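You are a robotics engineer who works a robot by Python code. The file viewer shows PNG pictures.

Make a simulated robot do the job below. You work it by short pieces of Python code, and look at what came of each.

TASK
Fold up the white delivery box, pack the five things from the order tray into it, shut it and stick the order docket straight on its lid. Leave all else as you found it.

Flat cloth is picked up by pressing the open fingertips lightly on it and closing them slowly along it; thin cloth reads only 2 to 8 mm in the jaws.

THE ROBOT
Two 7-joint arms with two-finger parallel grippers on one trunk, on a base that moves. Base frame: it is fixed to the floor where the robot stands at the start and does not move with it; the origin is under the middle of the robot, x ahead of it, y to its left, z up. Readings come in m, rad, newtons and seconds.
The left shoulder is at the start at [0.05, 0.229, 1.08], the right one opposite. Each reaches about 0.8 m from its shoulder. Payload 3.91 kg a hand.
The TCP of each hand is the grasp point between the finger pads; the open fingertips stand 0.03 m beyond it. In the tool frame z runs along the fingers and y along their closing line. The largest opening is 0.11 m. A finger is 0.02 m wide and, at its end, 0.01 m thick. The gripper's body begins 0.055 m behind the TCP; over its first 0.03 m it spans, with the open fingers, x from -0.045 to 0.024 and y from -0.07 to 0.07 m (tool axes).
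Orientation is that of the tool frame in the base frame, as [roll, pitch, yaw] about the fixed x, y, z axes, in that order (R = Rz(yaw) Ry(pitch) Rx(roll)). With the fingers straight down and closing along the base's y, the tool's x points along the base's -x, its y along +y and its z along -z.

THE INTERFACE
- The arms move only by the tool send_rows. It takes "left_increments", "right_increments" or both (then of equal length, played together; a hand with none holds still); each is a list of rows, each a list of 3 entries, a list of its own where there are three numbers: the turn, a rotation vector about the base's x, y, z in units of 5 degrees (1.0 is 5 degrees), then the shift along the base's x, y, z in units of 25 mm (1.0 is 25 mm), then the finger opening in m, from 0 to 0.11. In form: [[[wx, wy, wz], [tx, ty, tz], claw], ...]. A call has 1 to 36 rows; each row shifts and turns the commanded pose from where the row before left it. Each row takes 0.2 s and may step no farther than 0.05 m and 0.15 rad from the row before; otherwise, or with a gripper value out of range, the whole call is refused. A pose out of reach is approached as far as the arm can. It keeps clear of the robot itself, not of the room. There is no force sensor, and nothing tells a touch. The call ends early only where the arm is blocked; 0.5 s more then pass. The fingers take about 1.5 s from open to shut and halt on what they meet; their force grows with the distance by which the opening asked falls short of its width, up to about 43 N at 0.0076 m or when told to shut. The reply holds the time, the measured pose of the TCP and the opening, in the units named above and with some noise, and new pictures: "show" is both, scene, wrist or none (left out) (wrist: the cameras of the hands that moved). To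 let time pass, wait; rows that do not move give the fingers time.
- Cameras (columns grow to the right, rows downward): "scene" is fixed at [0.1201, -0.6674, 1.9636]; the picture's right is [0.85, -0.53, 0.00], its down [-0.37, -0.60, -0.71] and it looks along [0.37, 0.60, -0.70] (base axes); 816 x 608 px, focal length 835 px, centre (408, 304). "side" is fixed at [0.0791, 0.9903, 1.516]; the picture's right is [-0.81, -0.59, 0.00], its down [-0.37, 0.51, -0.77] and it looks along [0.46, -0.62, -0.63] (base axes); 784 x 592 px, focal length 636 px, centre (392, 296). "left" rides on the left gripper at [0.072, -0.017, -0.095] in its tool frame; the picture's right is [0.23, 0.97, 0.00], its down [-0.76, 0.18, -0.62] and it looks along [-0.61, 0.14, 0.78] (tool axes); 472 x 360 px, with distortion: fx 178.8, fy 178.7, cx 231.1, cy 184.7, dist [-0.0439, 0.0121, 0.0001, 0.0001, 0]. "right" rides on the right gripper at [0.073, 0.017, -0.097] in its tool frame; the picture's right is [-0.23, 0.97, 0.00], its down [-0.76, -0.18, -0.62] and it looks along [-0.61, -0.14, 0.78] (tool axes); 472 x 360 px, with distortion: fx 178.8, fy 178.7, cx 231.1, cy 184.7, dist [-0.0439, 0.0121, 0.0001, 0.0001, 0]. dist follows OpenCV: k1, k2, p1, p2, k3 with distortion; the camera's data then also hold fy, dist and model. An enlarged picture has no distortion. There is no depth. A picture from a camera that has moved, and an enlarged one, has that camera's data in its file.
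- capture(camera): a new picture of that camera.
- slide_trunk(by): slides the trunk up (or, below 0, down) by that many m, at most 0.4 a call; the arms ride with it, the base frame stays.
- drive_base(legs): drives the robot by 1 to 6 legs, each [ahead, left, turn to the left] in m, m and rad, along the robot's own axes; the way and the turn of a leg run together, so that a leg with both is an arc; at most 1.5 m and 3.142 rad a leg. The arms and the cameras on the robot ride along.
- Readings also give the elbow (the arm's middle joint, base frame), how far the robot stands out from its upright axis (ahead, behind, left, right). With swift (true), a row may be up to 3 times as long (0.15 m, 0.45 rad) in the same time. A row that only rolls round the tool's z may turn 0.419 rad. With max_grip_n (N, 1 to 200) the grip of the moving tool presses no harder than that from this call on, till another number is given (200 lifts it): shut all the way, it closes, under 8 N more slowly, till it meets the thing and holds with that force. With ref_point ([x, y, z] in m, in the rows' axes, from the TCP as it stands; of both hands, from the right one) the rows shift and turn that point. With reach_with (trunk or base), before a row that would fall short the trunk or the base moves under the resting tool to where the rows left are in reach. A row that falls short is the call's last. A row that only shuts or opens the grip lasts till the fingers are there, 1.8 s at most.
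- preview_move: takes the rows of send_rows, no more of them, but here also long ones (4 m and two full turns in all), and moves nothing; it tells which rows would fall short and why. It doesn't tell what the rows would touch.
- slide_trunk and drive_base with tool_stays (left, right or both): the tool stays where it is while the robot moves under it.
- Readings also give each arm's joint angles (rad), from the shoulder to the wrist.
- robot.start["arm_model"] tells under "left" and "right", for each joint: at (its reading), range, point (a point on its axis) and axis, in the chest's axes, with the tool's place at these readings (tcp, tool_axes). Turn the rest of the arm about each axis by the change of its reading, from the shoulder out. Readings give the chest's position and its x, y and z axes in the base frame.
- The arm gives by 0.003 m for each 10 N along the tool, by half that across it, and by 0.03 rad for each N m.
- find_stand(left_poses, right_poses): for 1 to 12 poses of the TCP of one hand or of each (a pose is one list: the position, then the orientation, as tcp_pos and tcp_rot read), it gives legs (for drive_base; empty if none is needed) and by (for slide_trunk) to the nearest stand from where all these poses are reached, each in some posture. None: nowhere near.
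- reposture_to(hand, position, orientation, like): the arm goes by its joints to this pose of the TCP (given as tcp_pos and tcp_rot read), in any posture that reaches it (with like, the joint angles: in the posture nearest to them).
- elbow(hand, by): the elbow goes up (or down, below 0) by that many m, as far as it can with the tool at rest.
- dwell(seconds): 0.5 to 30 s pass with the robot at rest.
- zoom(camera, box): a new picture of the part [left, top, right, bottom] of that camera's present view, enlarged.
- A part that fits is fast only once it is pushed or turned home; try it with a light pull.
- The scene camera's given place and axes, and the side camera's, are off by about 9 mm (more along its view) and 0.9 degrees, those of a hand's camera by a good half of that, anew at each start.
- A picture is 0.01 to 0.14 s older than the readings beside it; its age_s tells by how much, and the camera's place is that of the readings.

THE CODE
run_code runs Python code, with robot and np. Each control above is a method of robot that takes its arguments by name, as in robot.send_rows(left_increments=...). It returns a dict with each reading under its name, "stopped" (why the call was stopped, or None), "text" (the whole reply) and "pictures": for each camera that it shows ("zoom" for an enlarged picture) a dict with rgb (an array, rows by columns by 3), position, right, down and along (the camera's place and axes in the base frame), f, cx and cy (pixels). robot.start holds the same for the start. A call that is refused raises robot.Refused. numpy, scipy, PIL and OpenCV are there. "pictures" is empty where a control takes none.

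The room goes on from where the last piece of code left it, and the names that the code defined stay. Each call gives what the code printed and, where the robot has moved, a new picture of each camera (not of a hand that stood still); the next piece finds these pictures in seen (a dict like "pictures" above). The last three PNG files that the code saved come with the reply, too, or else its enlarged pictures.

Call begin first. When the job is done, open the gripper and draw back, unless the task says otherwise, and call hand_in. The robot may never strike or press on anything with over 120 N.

Request:
begin()

```text
The code runs in /workdir/runs/start0.
time: 0.0
left_tcp_pos: [0.3757, 0.4103, 1.0733]
left_tcp_rot: [3.141, 0.0, -3.141]
left_opening: 0.1099
left_joint angles: [-0.154, 2.049, 0.391, 1.782, 2.079, -1.665, 0.368]
left_elbow: [0.0907, 0.5004, 1.2265]
right_tcp_pos: [0.3828, -0.3672, 1.0147]
right_tcp_rot: [3.141, 0.001, 3.141]
right_opening: 0.11
right_joint angles: [-0.276, 2.093, 0.375, 1.927, 2.061, -1.454, 0.497]
right_elbow: [0.1148, -0.4939, 1.2289]
trunk travel left (down, up): [-0.3, 0.203]
robot x, y, heading: [0.0016, 0.0021, -0.002]
stands out: [0.429, 0.295, 0.571, 0.567]
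chest position: [-0.0009, -0.0007, 1.0791]
chest axes: [[1.0, 0.0, 0.0], [0.0, 1.0, 0.0], [0.0, 0.0, 1.0]]
at 0 s; pictures: scene, right, left, side
```

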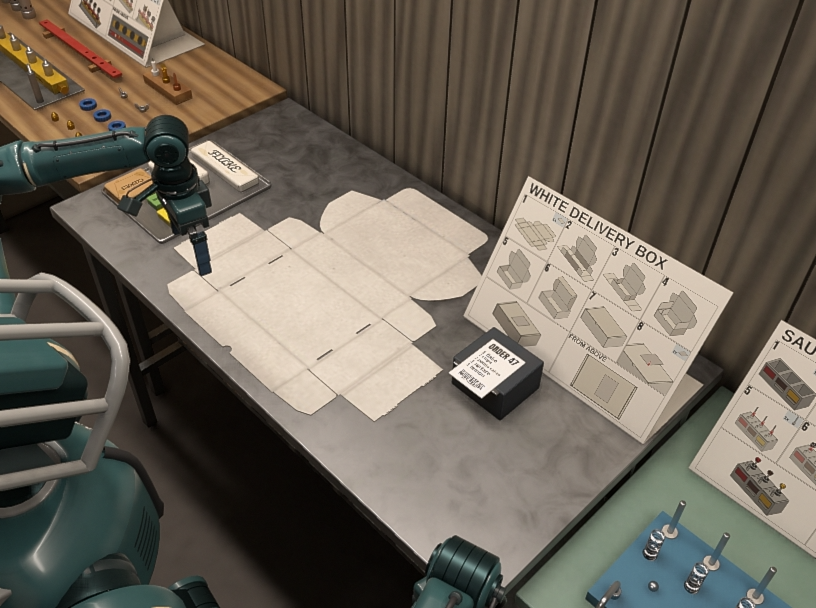

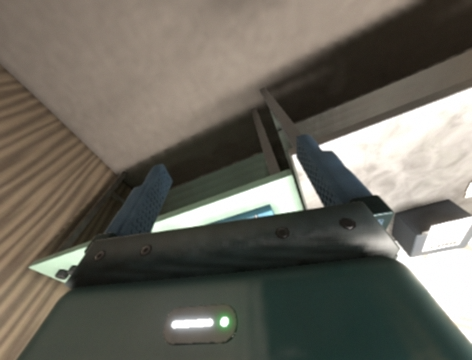

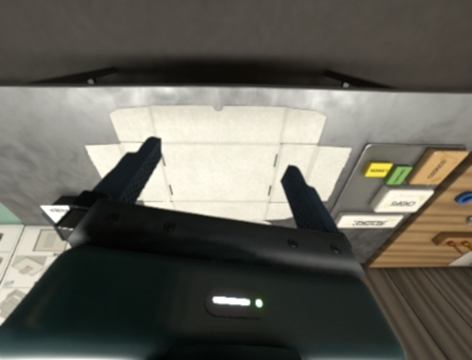

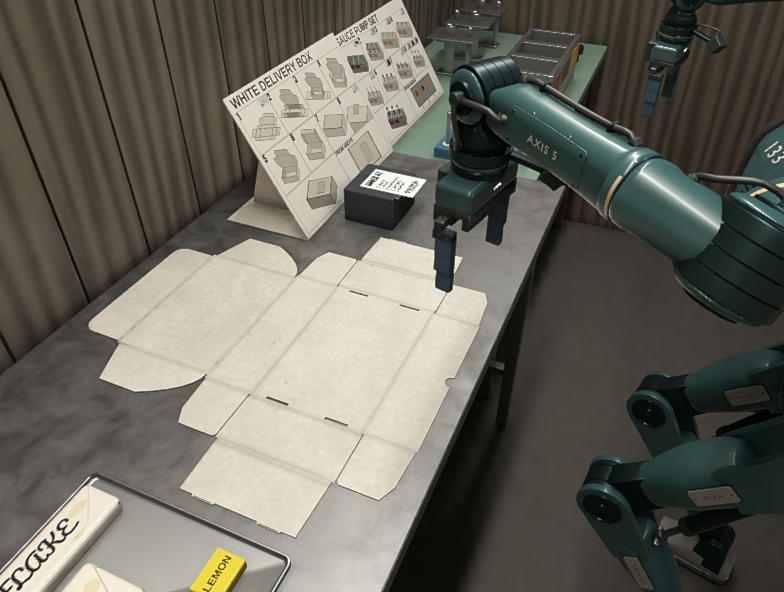

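```python
import numpy as np, cv2
from PIL import Image
print(robot.start.keys())
print(robot.start['text'])
def save(p,name):
    Image.fromarray(p['rgb'] if isinstance(p,dict) else p).save(name)
r=robot.zoom(camera='scene',box=[460,170,740,450]); save(r['pictures']['zoom'],'a.png')
print({k:v for k,v in r['pictures']['zoom'].items() if k!='rgb'}, r['pictures']['zoom']['rgb'].shape)
r=robot.zoom(camera='scene',box=[490,195,630,305]); save(r['pictures']['zoom'],'b.png')
r=robot.zoom(camera='scene',box=[590,230,730,340]); save(r['pictures']['zoom'],'c.png')
```

```text
dict_keys(['stopped', 'text', 'time', 'left_tcp_pos', 'left_tcp_rot', 'left_opening', 'left_joint angles', 'left_elbow', 'right_tcp_pos', 'right_tcp_rot', 'right_opening', 'right_joint angles', 'right_elbow', 'trunk travel left (down, up)', 'robot x, y, heading', 'stands out', 'chest position', 'chest axes', 'pictures', 'arm_model'])
time: 0.0
left_tcp_pos: [0.3757, 0.4103, 1.0733]
left_tcp_rot: [3.141, 0.0, -3.141]
left_opening: 0.1099
left_joint angles: [-0.154, 2.049, 0.391, 1.782, 2.079, -1.665, 0.368]
left_elbow: [0.0907, 0.5004, 1.2265]
right_tcp_pos: [0.3828, -0.3672, 1.0147]
right_tcp_rot: [3.141, 0.001, 3.141]
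right_opening: 0.11
right_joint angles: [-0.276, 2.093, 0.375, 1.927, 2.061, -1.454, 0.497]
right_elbow: [0.1148, -0.4939, 1.2289]
trunk travel left (down, up): [-0.3, 0.203]
robot x, y, heading: [0.0016, 0.0021, -0.002]
stands out: [0.429, 0.295, 0.571, 0.567]
chest position: [-0.0009, -0.0007, 1.0791]
chest axes: [[1.0, 0.0, 0.0], [0.0, 1.0, 0.0], [0.0, 0.0, 1.0]]
{'position': array([ 0.1201, -0.6674,  1.9636]), 'right': array([ 0.8505, -0.5259,  0.    ]), 'down': array([-0.3702, -0.5986, -0.7104]), 'along': array([ 0.3736,  0.6042, -0.7038]), 'f': 1813.6, 'cx': -8.9, 'cy': 291.0, 'age_s': 0.065} (608, 816, 3)
at 0 s; pictures: a.png, b.png, c.png
```

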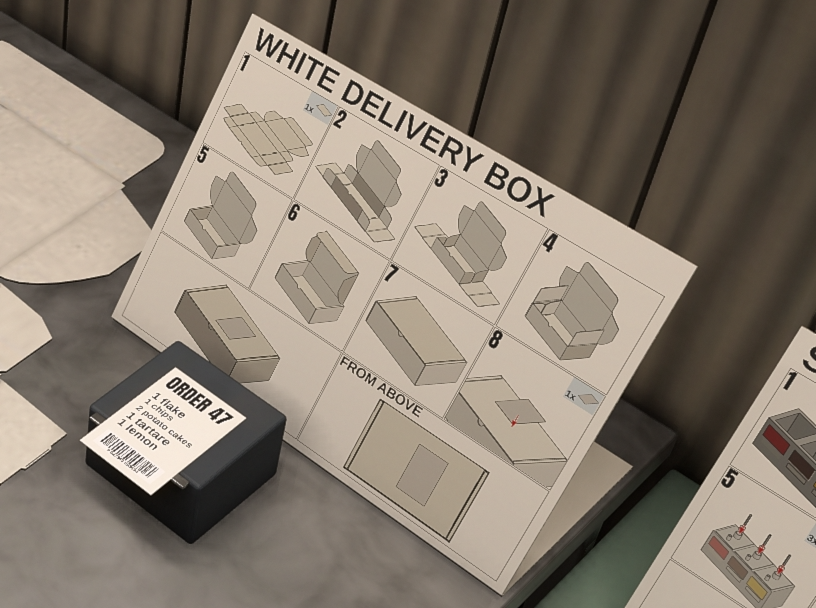

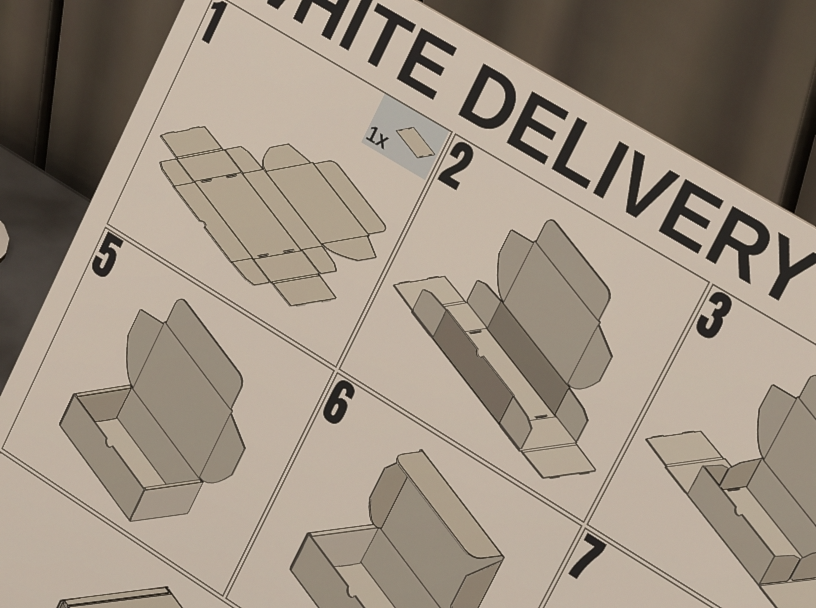

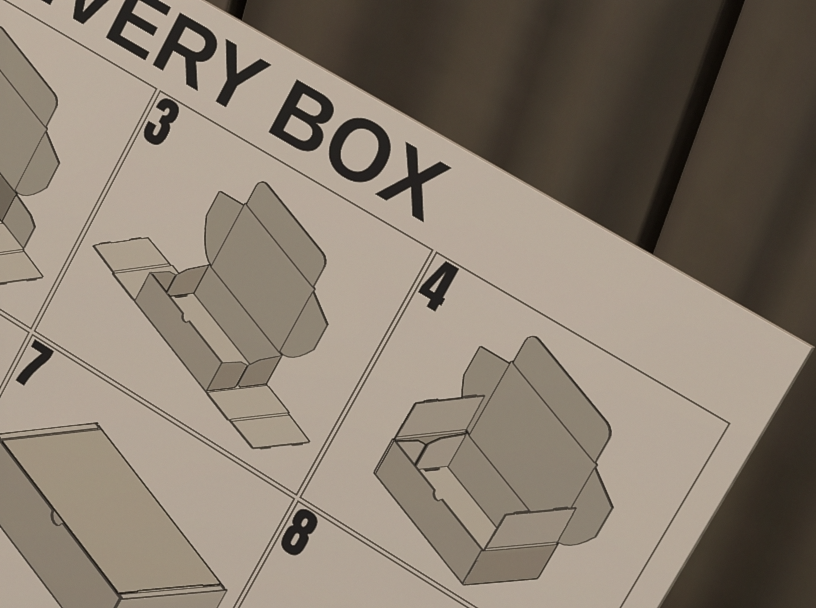

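```python
r=robot.zoom(camera='scene',box=[480,250,620,355]); save(r['pictures']['zoom'],'a.png')
r=robot.zoom(camera='scene',box=[560,310,710,425]); save(r['pictures']['zoom'],'b.png')
r=robot.zoom(camera='scene',box=[90,120,290,270]); save(r['pictures']['zoom'],'c.png')
```

```text
at 0 s; pictures: a.png, b.png, c.png
```

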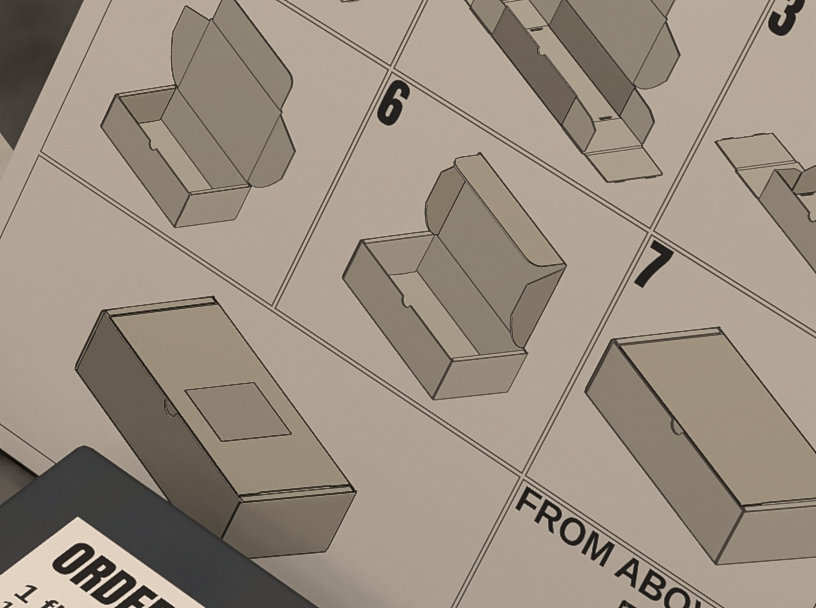

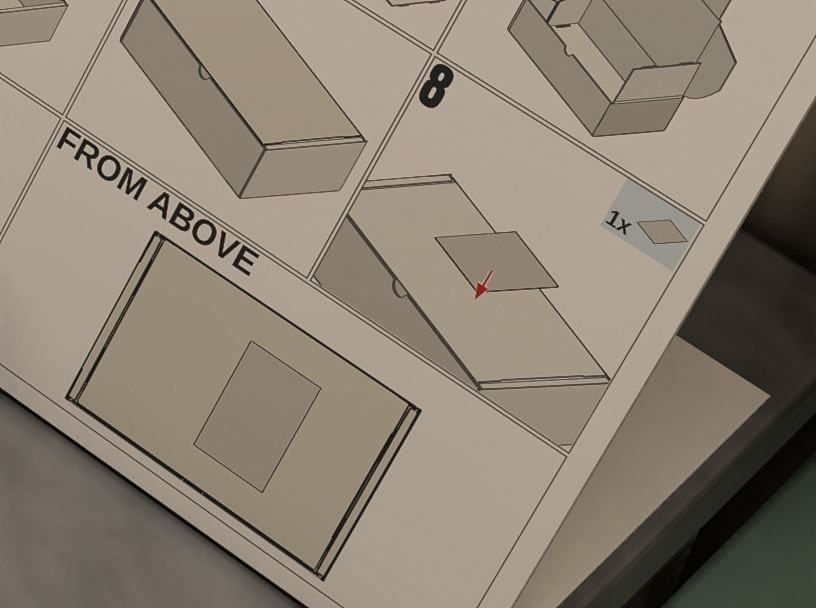

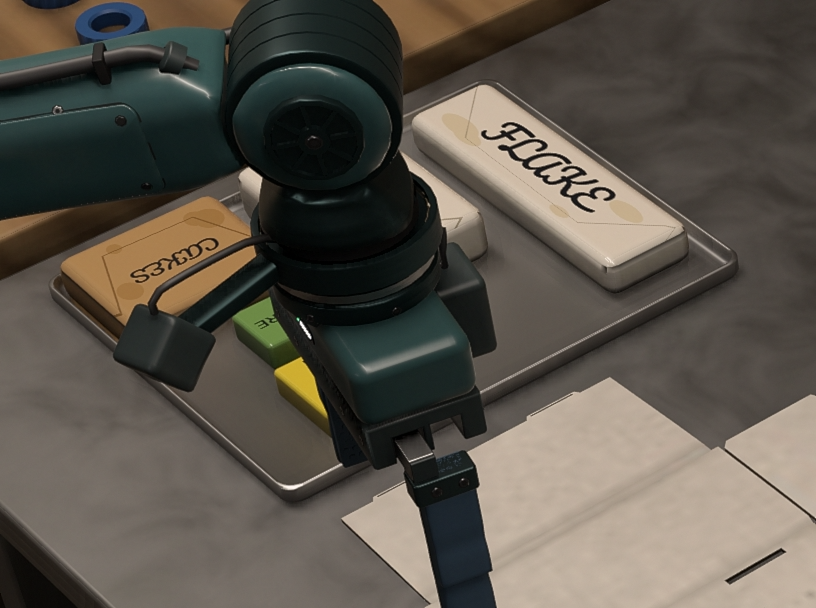

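```python
r=robot.zoom(camera='scene',box=[155,175,495,430]); save(r['pictures']['zoom'],'a.png'); zs=r['pictures']['zoom']
r=robot.zoom(camera='side',box=[80,225,500,545]); save(r['pictures']['zoom'],'b.png'); zd=r['pictures']['zoom']
r=robot.zoom(camera='side',box=[325,145,445,240]); save(r['pictures']['zoom'],'c.png')
import json
print(robot.start['arm_model'])
```

```text
{'left': {'at': [-0.15376, 2.04919, 0.39148, 1.78128, 2.07956, -1.66487, 0.36809], 'range': [[-1.15192, 2.96706], [-0.40143, 2.56563], [-2.56563, 2.56563], [0.03491, 2.51327], [-2.86234, 2.86234], [-2.00713, 2.00713], [-3.00197, 3.00197]], 'point': [[0.05, 0.1646, 0.0], [0.05, 0.229, 0.0], [0.0566, 0.3116, 0.0423], [0.0912, 0.5007, 0.1449], [0.1858, 0.483, 0.1636], [0.3754, 0.4101, 0.1828], [0.3754, 0.4101, 0.1278]], 'axis': [[0.0, -1.0, 0.0], [0.9882, 0.0, -0.1532], [-0.0705, -0.8877, -0.455], [0.2514, 0.4256, -0.8693], [-0.9293, 0.3573, -0.0939], [-0.3588, -0.9334, -0.0004], [-0.0002, -0.0004, 1.0]], 'slides': [False, False, False, False, False, False, False], 'tcp': [0.3754, 0.4102, -0.0072], 'tool_axes': [[-1.0, -0.001, -0.0002], [-0.001, 1.0, 0.0004], [0.0002, 0.0004, -1.0]]}, 'right': {'at': [-0.27489, 2.09282, 0.37577, 1.92632, 2.06211, -1.45351, 0.49672], 'range': [[-1.15192, 2.96706], [-0.40143, 2.56563], [-2.56563, 2.56563], [0.03491, 2.51327], [-2.86234, 2.86234], [-2.00713, 2.00713], [-3.00197, 3.00197]], 'point': [[0.05, -0.1646, 0.0], [0.05, -0.229, 0.0], [0.0626, -0.3096, 0.0446], [0.1116, -0.4941, 0.1498], [0.2048, -0.4636, 0.148], [0.3829, -0.367, 0.1241], [0.3829, -0.367, 0.0691]], 'axis': [[0.0, -1.0, 0.0], [-0.9624, 0.0, 0.2715], [0.1354, -0.8668, 0.4799], [-0.1342, 0.4638, 0.8757], [0.8731, 0.4733, -0.1169], [0.4766, -0.8791, 0.0], [0.0001, 0.0, -1.0]], 'slides': [False, False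, False, False, False, False, False], 'tcp': [0.3829, -0.367, -0.0659], 'tool_axes': [[-1.0, 0.0001, -0.0001], [0.0001, 1.0, 0.0], [0.0001, 0.0, -1.0]]}}
at 0 s; pictures: a.png, b.png, c.png
```

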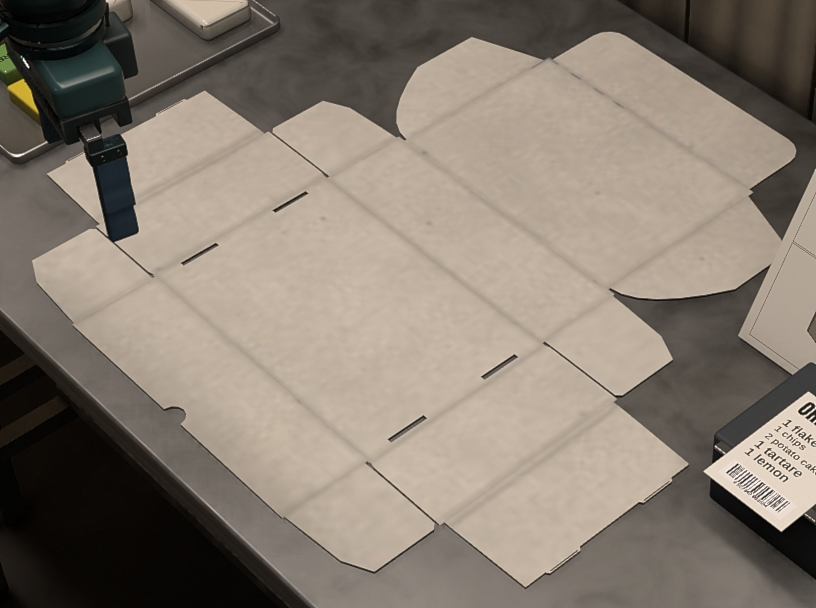

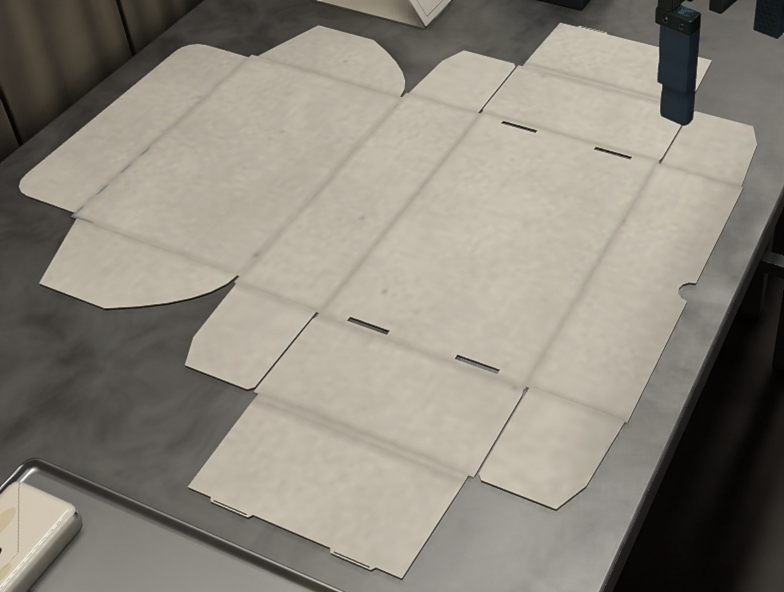

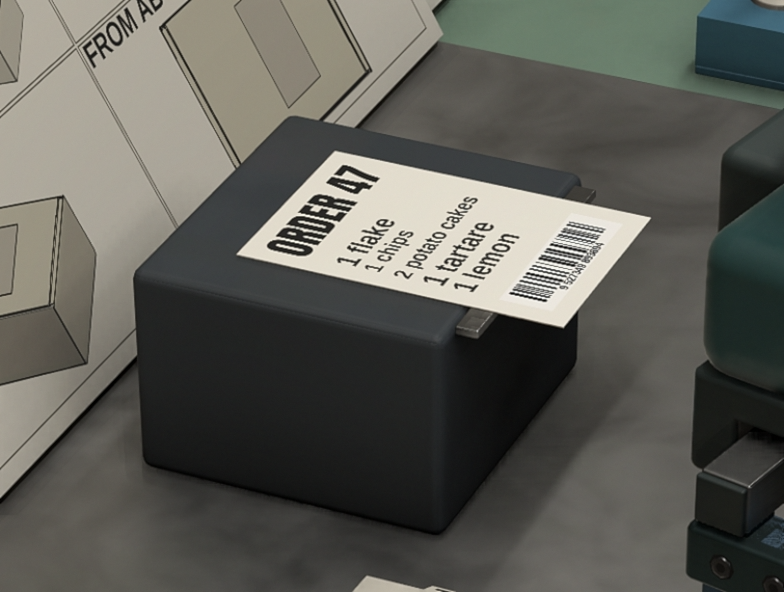

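```python
from scipy.spatial.transform import Rotation as Rot
np.set_printoptions(precision=4,suppress=True,linewidth=160)
def ray(p,u,v):
    if p.get('dist') is not None and np.any(p.get('dist')):
        K=np.array([[p['f'],0,p['cx']],[0,p.get('fy',p['f']),p['cy']],[0,0,1.]])
        x,y=cv2.undistortPoints(np.array([[[u,v]]],float),K,np.array(p['dist'],float))[0,0]
    else:
        x=(u-p['cx'])/p['f']; y=(v-p['cy'])/p.get('fy',p['f'])
    d=np.array(p['right'])*x+np.array(p['down'])*y+np.array(p['along'])
    return np.array(p['position'],float),d/np.linalg.norm(d)
def tri(*obs):
    A=np.zeros((3,3));b=np.zeros(3);rs=[ray(*o) for o in obs]
    for o,d in rs:
        M=np.eye(3)-np.outer(d,d);A+=M;b+=M@o
    x=np.linalg.solve(A,b)
    e=[np.linalg.norm(np.cross(x-o,d)) for o,d in rs]
    return x,max(e)
def onz(p,u,v,z):
    o,d=ray(p,u,v);return o+d*(z-o[2])/d[2]
def proj(p,X):
    X=np.atleast_2d(np.array(X,float))-np.array(p['position'])
    c=np.stack([X@np.array(p['right']),X@np.array(p['down']),X@np.array(p['along'])],1)
    K=np.array([[p['f'],0,p['cx']],[0,p.get('fy',p['f']),p['cy']],[0,0,1.]])
    dist=np.array(p['dist'],float) if p.get('dist') is not None else np.zeros(5)
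    return cv2.projectPoints(c,np.zeros(3),np.zeros(3),K,dist)[0][:,0]
pts={'baseNL':((153,275),(527,388)),'baseNR':((368,463),(660,162)),'baseFL':((328,177),(318,313)),'baseFR':((545,343),(481,112)),
'lidFL':((549,58),(75,216)),'lidFR':((752,192),(252,56)),'lidNL':((403,138),(238,277)),'lidNR':((611,290),(403,96)),
'inL_far':((205,91),(188,487)),'inL_near':((47,175),(402,578)),'inR_far':((688,466),(560,24)),'inR_near':((526,587),(712,60)),
'frontL':((75,324),(627,422)),'frontR':((283,517),(742,186)),'earNL':((97,229),(481,481)),'earNR':((435,528),(682,112))}
for k,(a,b) in pts.items(): print(k,*tri((zs,*a),(zd,*b)))
print(robot.start['pictures']['left'].keys())
```

```text
baseNL [0.4363 0.5617 0.8063] 0.004756346187566305
baseNR [0.4978 0.2835 0.8031] 0.005863464322838463
baseFL [0.6178 0.6006 0.8046] 0.00507323720512052
baseFR [0.6788 0.324  0.8028] 0.005749221012698378
lidFL [0.8715 0.6462 0.8044] 0.004620687824994657
lidFR [0.93   0.3909 0.8013] 0.006242112893402393
lidNL [0.6987 0.6124 0.8058] 0.005035739512027644
lidNR [0.7578 0.3493 0.8021] 0.005865128637894323
inL_far [0.5729 0.7675 0.807 ] 0.004695863816584203
inL_near [0.4064 0.7304 0.807 ] 0.005156970920168856
inR_far [0.7083 0.1552 0.8   ] 0.007163016799565158
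inR_near [0.5421 0.1175 0.8025] 0.006158160302069599
frontL [0.3594 0.542  0.8048] 0.004406959430847593
frontR [0.4194 0.2683 0.8039] 0.006094586270311136
earNL [0.4161 0.6426 0.8035] 0.0026369599611904757
earNR [0.5179 0.2056 0.7988] 0.010884116081428025
dict_keys(['position', 'right', 'down', 'along', 'f', 'cx', 'cy', 'fy', 'dist', 'model', 'age_s', 'rgb'])
at 0 s; pictures: none, as the robot has not moved
```

```python
def ortho(p,z,O,yaw,ur,vr,res=0.001,grid=0.05):
    # picture: up = +u, left = +v
    us=np.arange(ur[1],ur[0],-res); vs=np.arange(vr[1],vr[0],-res)
    U,V=np.meshgrid(us,vs,indexing='ij')
    c,s=np.cos(yaw),np.sin(yaw)
    X=np.stack([O[0]+c*U-s*V,O[1]+s*U+c*V,np.full_like(U,z)],-1).reshape(-1,3)
    Xc=X-np.array(p['position'])
    zc=Xc@np.array(p['along']); x=Xc@np.array(p['right'])/zc; y=Xc@np.array(p['down'])/zc
    if p.get('dist') is not None:
        k1,k2,p1,p2,k3=p['dist']; r2=x*x+y*y; f=1+k1*r2+k2*r2*r2+k3*r2**3
        x,y=x*f+2*p1*x*y+p2*(r2+2*x*x),y*f+p1*(r2+2*y*y)+2*p2*x*y
    mx=(x*p['f']+p['cx']); my=(y*p.get('fy',p['f'])+p['cy']); mx[zc<=0.01]=-10
    im=cv2.remap(p['rgb'],mx.reshape(U.shape).astype(np.float32),my.reshape(U.shape).astype(np.float32),cv2.INTER_CUBIC)
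    if grid:
        ov=im.copy()
        for g in np.arange(np.ceil(ur[0]/grid)*grid,ur[1],grid):
            r_=int(round((ur[1]-g)/res)); cv2.line(ov,(0,r_),(im.shape[1],r_),(0,255,255),1); cv2.putText(im,'%.2f'%g,(0,r_-2),0,0.35,(255,0,0),1);cv2.putText(ov,'%.2f'%g,(0,r_-2),0,0.35,(255,0,0),1)
        for g in np.arange(np.ceil(vr[0]/grid)*grid,vr[1],grid):
            c_=int(round((vr[1]-g)/res)); cv2.line(ov,(c_,0),(c_,im.shape[0]),(0,255,255),1); cv2.putText(im,'%.2f'%g,(c_+1,10),0,0.35,(255,0,0),1);cv2.putText(ov,'%.2f'%g,(c_+1,10),0,0.35,(255,0,0),1)
        im=cv2.addWeighted(im,0.75,ov,0.25,0)
    return im
S0=robot.start['pictures']
O=np.array([0.558,0.442]); YAW=0.217
save(ortho(S0['scene'],0.803,O,YAW,(-0.35,0.6),(-0.85,0.85),res=0.0013,grid=0.1),'a.png')
save(ortho(S0['side'],0.803,O,YAW,(-0.35,0.6),(-0.85,0.85),res=0.0013,grid=0.1),'b.png')
save(ortho(S0['left'],0.803,O,YAW,(-0.35,0.6),(-0.85,0.85),res=0.0013,grid=0.1),'c.png')
```

```text
at 0 s; pictures: a.png, b.png, c.png
```

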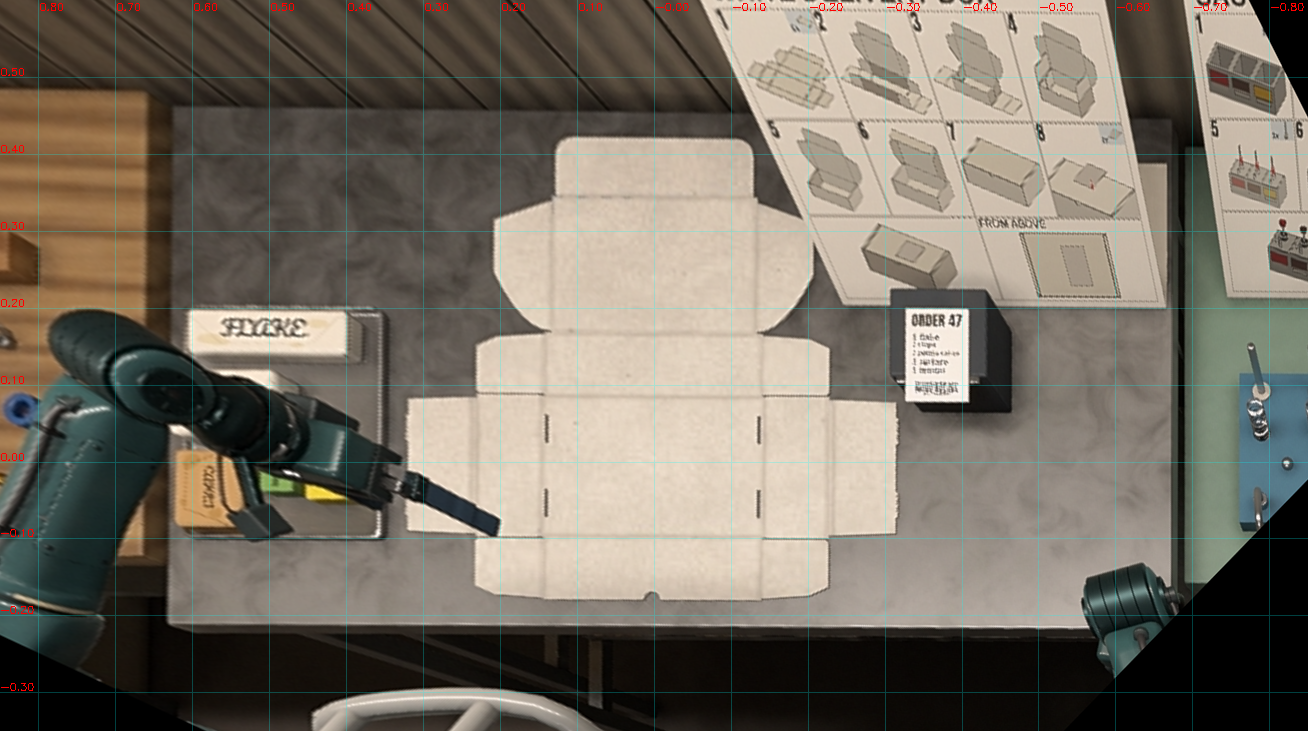

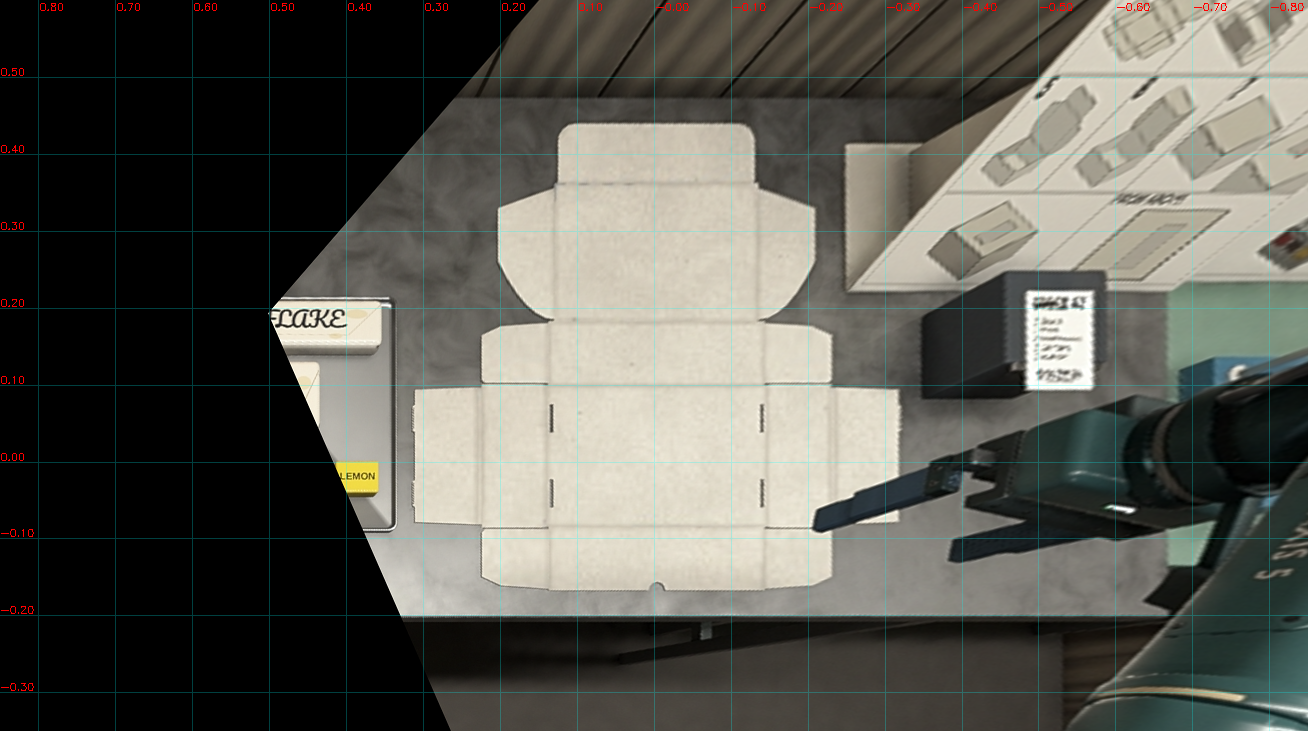

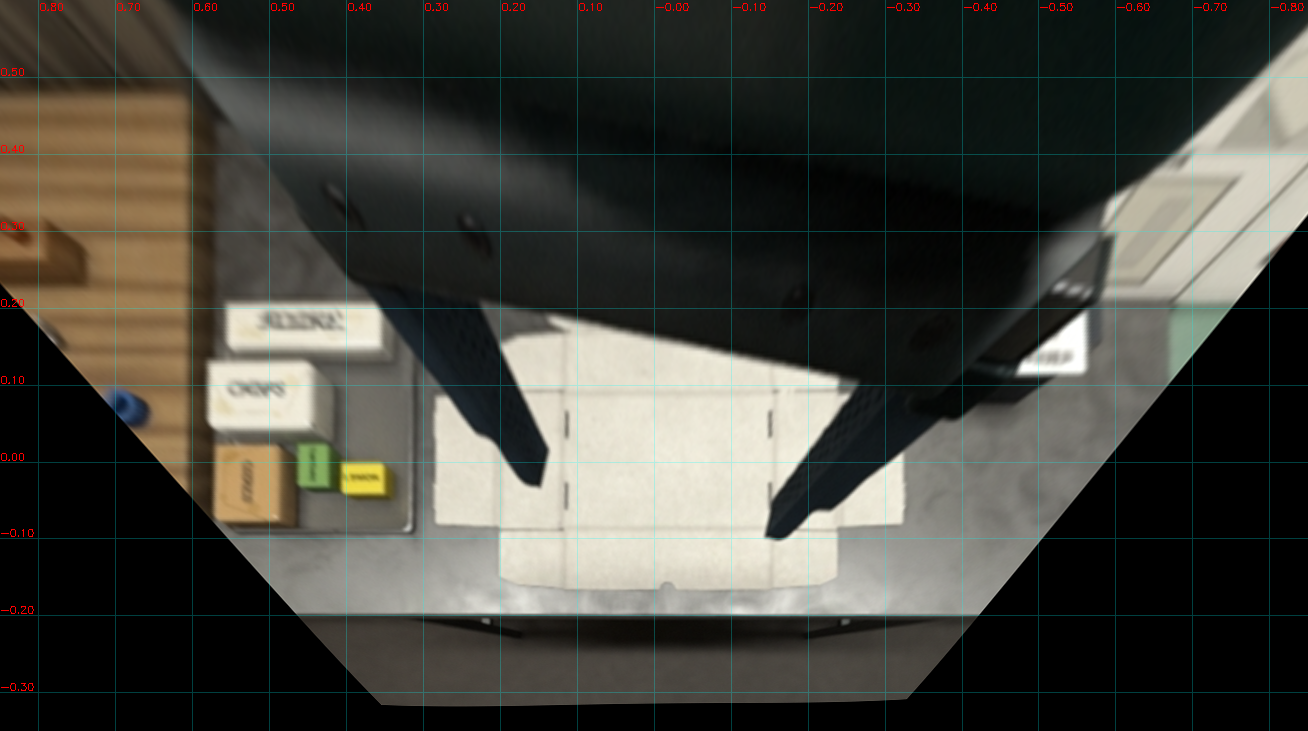

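```python
r=robot.drive_base(legs=[[0,0,0.219],[0.06,0.31,0]])
print(r['text'])
```

```text
time: 4.2
left_tcp_pos: [0.2653, 0.8026, 1.0727]
left_tcp_rot: [3.141, 0.001, -2.92]
left_opening: 0.1099
left_joint angles: [-0.154, 2.049, 0.391, 1.782, 2.08, -1.665, 0.368]
left_elbow: [-0.033, 0.8295, 1.2257]
right_tcp_pos: [0.4442, 0.0468, 1.0138]
right_tcp_rot: [3.141, 0.001, -2.918]
right_opening: 0.11
right_joint angles: [-0.276, 2.093, 0.375, 1.927, 2.061, -1.454, 0.497]
right_elbow: [0.2089, -0.1385, 1.2299]
trunk travel left (down, up): [-0.3, 0.203]
robot x, y, heading: [-0.0106, 0.3189, 0.219]
stands out: [0.429, 0.295, 0.571, 0.567]
chest position: [-0.0109, 0.3199, 1.0809]
chest axes: [[0.9752, 0.2214, -0.0001], [-0.2214, 0.9752, 0.0002], [0.0001, -0.0002, 1.0]]
at 4 s; pictures: scene, right, left, side
```

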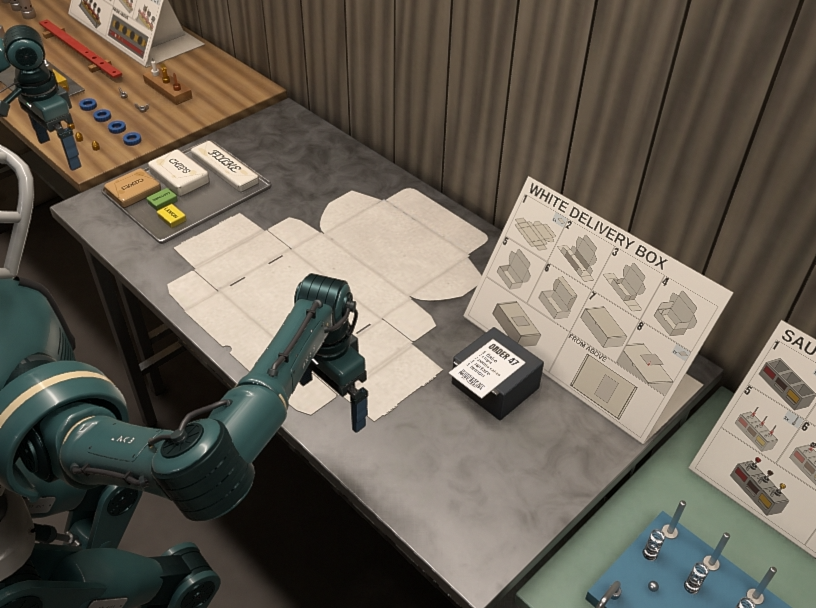

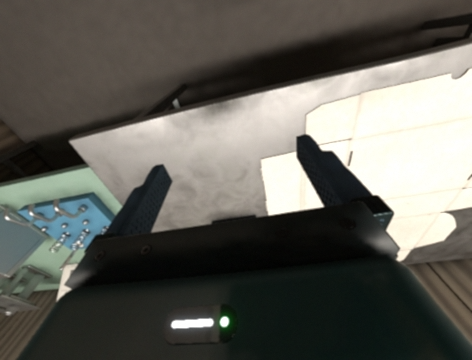

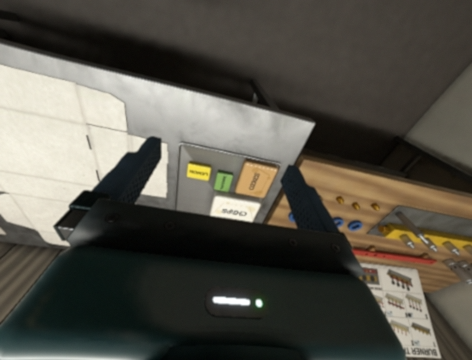

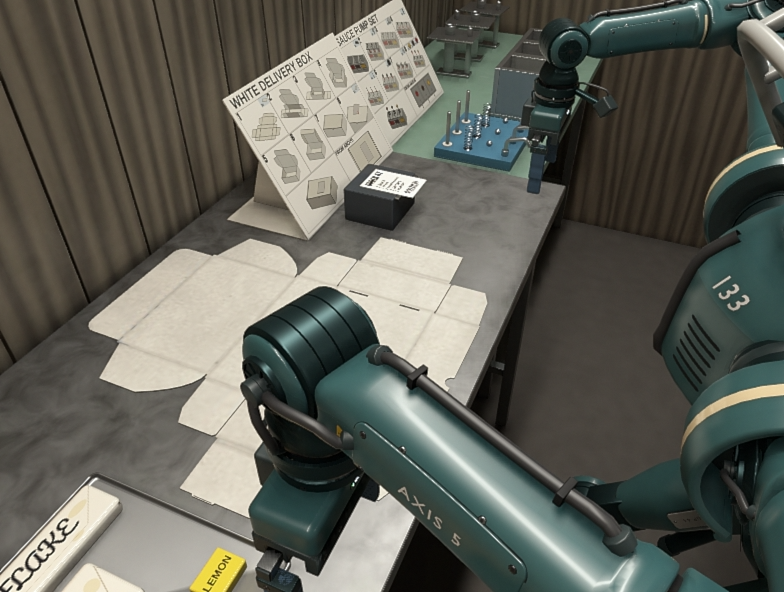

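```python
RT=Rot.from_euler('z',YAW).as_matrix(); O3=np.array([O[0],O[1],0.])
def T2B(p): return (np.asarray(p,float)@RT.T)+O3
def B2T(p): return (np.asarray(p,float)-O3)@RT
def nrm(v): v=np.array(v,float); return v/np.linalg.norm(v)
def ori(z,x=None,y=None):
    z=nrm(z)
    if x is not None:
        x=np.array(x,float); x=nrm(x-z*(x@z)); y=np.cross(z,x)
    else:
        y=np.array(y,float); y=nrm(y-z*(y@z)); x=np.cross(y,z)
    return np.stack([x,y,z],1)
def Rx(d): return Rot.from_euler('x',d,degrees=True).as_matrix()
def Ry(d): return Rot.from_euler('y',d,degrees=True).as_matrix()
def Rz(d): return Rot.from_euler('z',d,degrees=True).as_matrix()
DOWN=ori([0,0,-1],x=[-1,0,0])
HN={'L':'left','R':'right'}
last=r
def meas(h,r=None):
    r=r or last
    return B2T(r[HN[h]+'_tcp_pos']), RT.T@Rot.from_euler('xyz',r[HN[h]+'_tcp_rot']).as_matrix(), r[HN[h]+'_opening']
CMD={}
def sync(h=None):
    for k in ([h] if h else 'LR'):
        p,R_,o=meas(k); CMD[k]=[p,R_,CMD[k][2] if k in CMD else 0.11]
sync()
def seg_n(a,b,step,ang):
    d=np.linalg.norm(b[0]-a[0]); w=np.linalg.norm(Rot.from_matrix(b[1]@a[1].T).as_rotvec())
    return max(1,int(np.ceil(d/step-1e-6)),int(np.ceil(w/ang-1e-6)))
def fill(prev,w):
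    w=list(w)+[None]*(3-len(w))
    return [np.array(w[0],float) if w[0] is not None else prev[0], w[1] if w[1] is not None else prev[1], w[2] if w[2] is not None else prev[2]]
def plan(L=None,R=None,step=0.03,ang=0.12):
    W={k:v for k,v in (('L',L),('R',R)) if v}
    n=max(len(v) for v in W.values())
    cur={k:list(CMD[k]) for k in W}; rows={k:[] for k in W}; poses={k:[] for k in W}
    for i in range(n):
        nxt={k:(fill(cur[k],W[k][i]) if i<len(W[k]) else cur[k]) for k in W}
        m=max(seg_n(cur[k],nxt[k],step,ang) for k in W)
        for k in W:
            dp=(nxt[k][0]-cur[k][0])/m; dw=Rot.from_matrix(nxt[k][1]@cur[k][1].T).as_rotvec()/m
            for j in range(m):
                o=cur[k][2]+(nxt[k][2]-cur[k][2])*(j+1)/m
                rows[k].append([list(map(float,RT@dw/np.radians(5))),list(map(float,RT@dp/0.025)),float(np.clip(o,0,0.11))])
                poses[k].append([cur[k][0]+dp*(j+1),Rot.from_rotvec(dw*(j+1)).as_matrix()@cur[k][1],o])
        cur=nxt
    return rows,poses
def status(hs='LR'):
    for k in hs:
        p,R_,o=meas(k)
        e=(p-CMD[k][0])*1000; w=np.degrees(Rot.from_matrix(R_@CMD[k][1].T).as_rotvec())
        print(k,'p',p,'err mm',np.round(e,1),'deg',np.round(w,1),'open %.4f'%o,'q',np.round(last[HN[k]+'_joint angles'],2))
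def go(L=None,R=None,step=0.03,ang=0.12,quiet=False,**kw):
    global last
    rows,poses=plan(L,R,step,ang)
    n=len(next(iter(rows.values())))
    for i in range(0,n,36):
        a={HN[k]+'_increments':rows[k][i:i+36] for k in rows}
        last=robot.send_rows(**a,**kw)
        for k in rows: CMD[k]=list(poses[k][min(i+36,n)-1])
        if last['stopped']:
            print('STOPPED:',last['stopped']); status(rows.keys())
            for k in rows: sync(k)
            return False
    if not quiet: status(rows.keys())
    return True
def prev(L=None,R=None):
    rows,poses=plan(L,R,step=0.2,ang=0.6)
    r=robot.preview_move(**{HN[k]+'_increments':rows[k] for k in rows}); print(r['text'])
def cap(c): return robot.capture(camera=c)['pictures'][c]
def zoom(c,box): return robot.zoom(camera=c,box=[int(b) for b in box])['pictures']['zoom']
status()
go(L=[([-0.06,0.24,1.0],DOWN)],R=[([-0.06,-0.24,1.0],DOWN)])
print(last['text'])
```

```text
L p [-0.2082  0.4152  1.0727] err mm [0. 0. 0.] deg [0. 0. 0.] open 0.1099 q [-0.15  2.05  0.39  1.78  2.08 -1.66  0.37]
R p [-0.1962 -0.3614  1.0138] err mm [0. 0. 0.] deg [0. 0. 0.] open 0.1100 q [-0.28  2.09  0.38  1.93  2.06 -1.45  0.5 ]
L p [-0.0607  0.2405  0.9985] err mm [-0.7  0.5 -1.5] deg [ 0.  -0.1  0.4] open 0.1099 q [-0.89  2.57  0.83  1.44  2.18 -1.37  0.59]
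R p [-0.0595 -0.2398  0.9988] err mm [ 0.5  0.2 -1.2] deg [-0.1  0.2 -0.1] open 0.1100 q [-0.88  2.54  0.83  1.44  2.17 -1.38  0.58]
time: 6.6
left_tcp_pos: [0.4469, 0.6638, 0.9985]
left_tcp_rot: [3.141, 0.001, -2.918]
left_opening: 0.1099
left_joint angles: [-0.89, 2.569, 0.829, 1.442, 2.18, -1.367, 0.592]
left_elbow: [0.1636, 0.755, 1.239]
right_tcp_pos: [0.5515, 0.195, 0.9988]
right_tcp_rot: [-3.14, -0.003, -2.926]
right_opening: 0.11
right_joint angles: [-0.885, 2.538, 0.827, 1.445, 2.166, -1.381, 0.579]
right_elbow: [0.3296, -0.0047, 1.2368]
left joints allow a turn about the tool's z of: [3.665, -2.269]
right joints allow a turn about the tool's z of: [2.443, -3.665]
trunk travel left (down, up): [-0.3, 0.203]
robot x, y, heading: [-0.0106, 0.3191, 0.219]
stands out: [0.569, 0.295, 0.459, 0.467]
chest position: [-0.0111, 0.3203, 1.0809]
chest axes: [[0.9752, 0.2214, 0.0001], [-0.2214, 0.9752, 0.0], [-0.0001, 0.0, 1.0]]
at 7 s; pictures: scene, right, left, side
```

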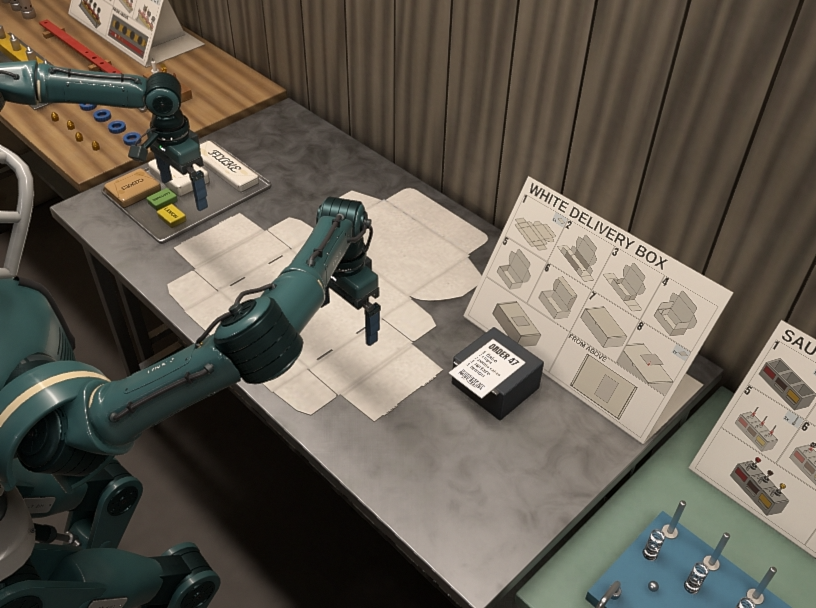

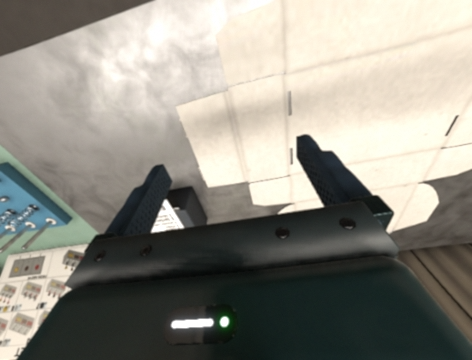

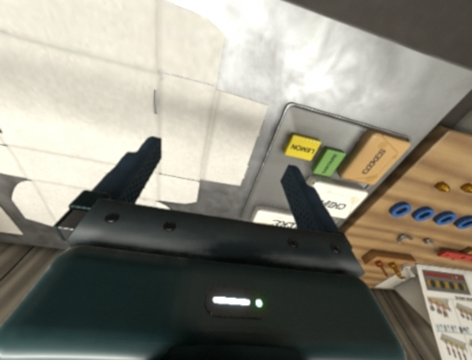

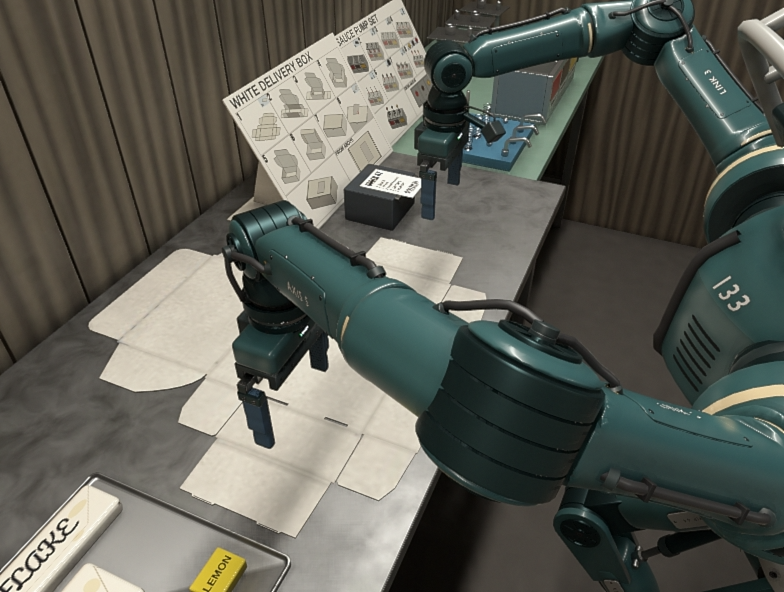

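```python
save(zoom('side',[180,270,380,470]),'a.png')
save(zoom('side',[380,60,520,230]),'b.png')
save(zoom('side',[170,440,300,545]),'c.png')
CMD['L'][0]=np.array([-0.06,0.24,1.0])
go(R=[([-0.12,-0.33,0.90],DOWN,0.0)])
go(R=[([-0.12,-0.33,0.85],DOWN,0.0)])
def probe(h,d,maxd,st=0.002,thr=0.0012,verbose=True):
    d=nrm(d); e0=(meas(h)[0]-CMD[h][0])@d
    for i in range(int(round(maxd/st))):
        ok=go(**{h:[(CMD[h][0]+d*st,)]},quiet=True)
        p=meas(h)[0]; e=(p-CMD[h][0])@d-e0
        if verbose: print(np.round(CMD[h][0],4),np.round(p,4),round(e*1000,2))
        if e<-thr or not ok: return p
    return None
print(probe('R',[0,0,-1],0.05))
```

```text
R p [-0.1221 -0.3285  0.9005] err mm [-2.1  1.5  0.5] deg [-0.  -0.2 -0.2] open 0.0013 q [-0.86  2.22  0.63  1.75  1.94 -1.18  0.57]
R p [-0.1203 -0.3277  0.8505] err mm [-0.3  2.3  0.5] deg [-0.2  0.1 -0.1] open 0.0000 q [-0.99  2.24  0.63  1.74  1.88 -1.08  0.59]
[-0.12  -0.33   0.848] [-0.12   -0.3268  0.8483] 0.2
[-0.12  -0.33   0.846] [-0.1195 -0.3292  0.8463] 0.2
[-0.12  -0.33   0.844] [-0.1212 -0.3301  0.8455] -1.0
[-0.12  -0.33   0.842] [-0.1194 -0.3295  0.8428] -0.3
[-0.12 -0.33  0.84] [-0.1204 -0.3305  0.8397] 0.8
[-0.12  -0.33   0.838] [-0.1209 -0.3301  0.8382] 0.3
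[-0.12  -0.33   0.836] [-0.1216 -0.3297  0.8368] -0.3
[-0.12  -0.33   0.834] [-0.1203 -0.3292  0.8356] -1.1
[-0.12  -0.33   0.832] [-0.1194 -0.3299  0.8333] -0.8
[-0.12 -0.33  0.83] [-0.1204 -0.3295  0.8304] 0.1
[-0.12  -0.33   0.828] [-0.1195 -0.3306  0.8301] -1.6
[-0.1195 -0.3306  0.8301]
at 14 s; pictures: scene, right, side, a.png, b.png, c.png
```

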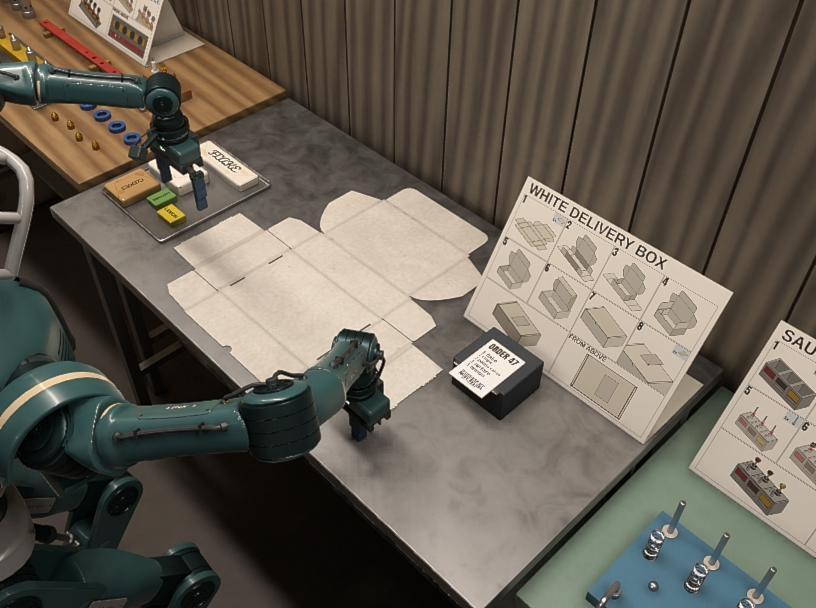

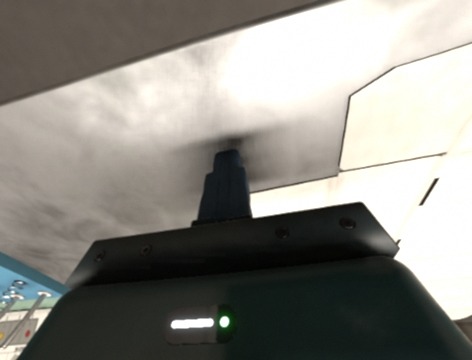

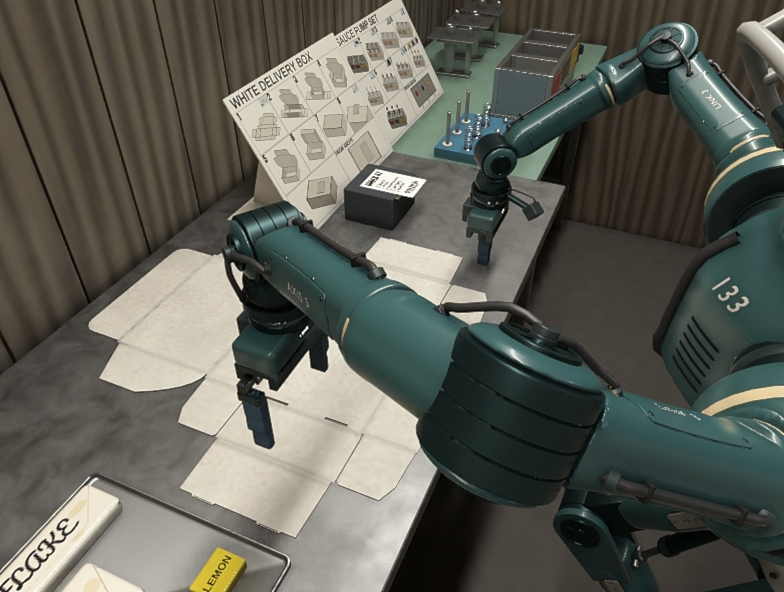

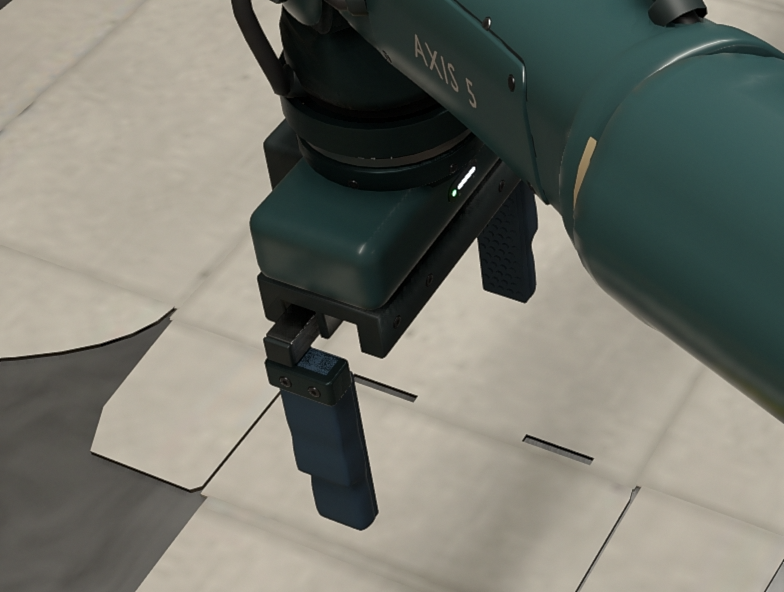

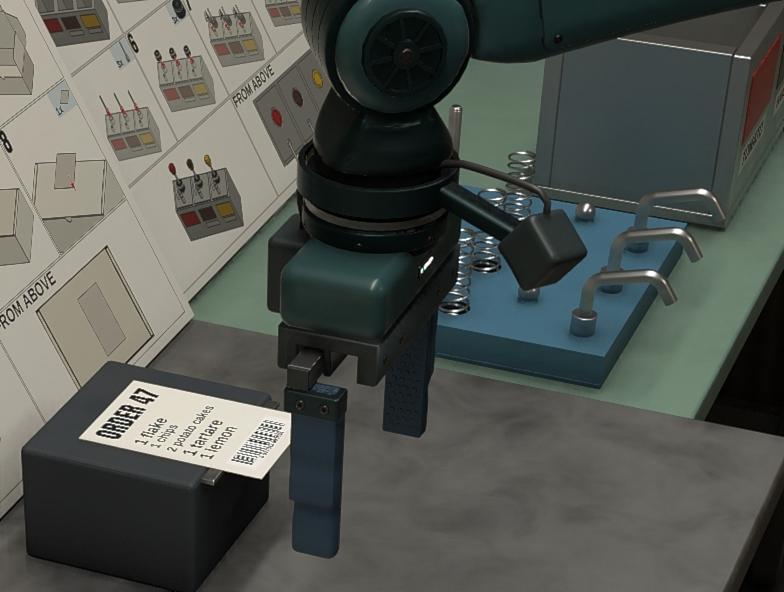

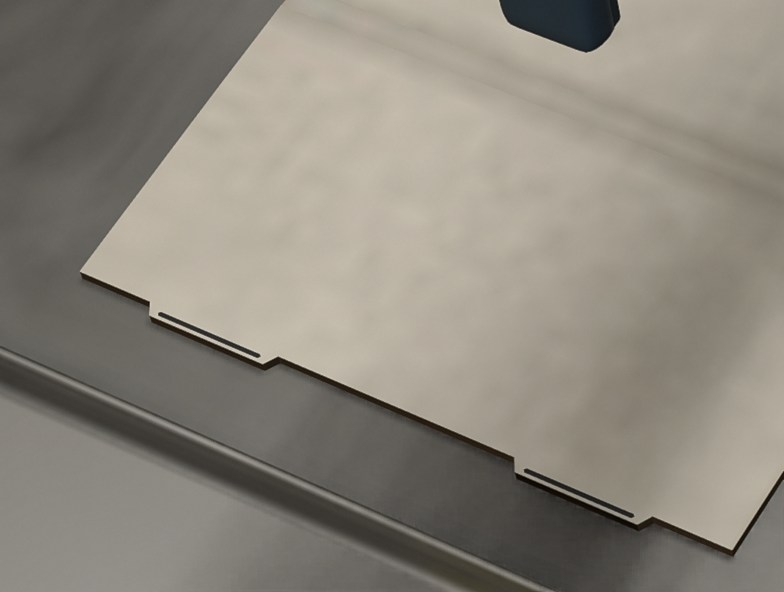

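```python
import time
t=time.time(); c=robot.capture(camera='right'); print(c.keys(),time.time()-t)
def avg(h,n=5):
    global last
    P=[];Q=[]
    for i in range(n):
        last=robot.dwell(seconds=0.5); p,R_,o=meas(h); P.append(p); Q.append(Rot.from_matrix(R_@CMD[h][1].T).as_rotvec())
    return np.mean(P,0),np.degrees(np.mean(Q,0)),np.std(P,0)
t=time.time(); print(avg('R'),time.time()-t)
for i in range(5):
    go(R=[(CMD['R'][0]+[0,0,-0.002],)],quiet=True); a=avg('R',4); print(CMD['R'][0],a)
    if a[0][2]-CMD['R'][0][2]>0.0035: break
```

```text
dict_keys(['stopped', 'text', 'taken', 'pictures']) 1.350114345550537
(array([-0.1195, -0.3306,  0.8301]), array([-0.0913, -0.0572, -0.0807]), array([0., 0., 0.])) 3.342268705368042
[-0.12  -0.33   0.826] (array([-0.1195, -0.3306,  0.8301]), array([-0.0913, -0.0572, -0.0807]), array([0., 0., 0.]))
at 19 s; pictures: scene, side
```

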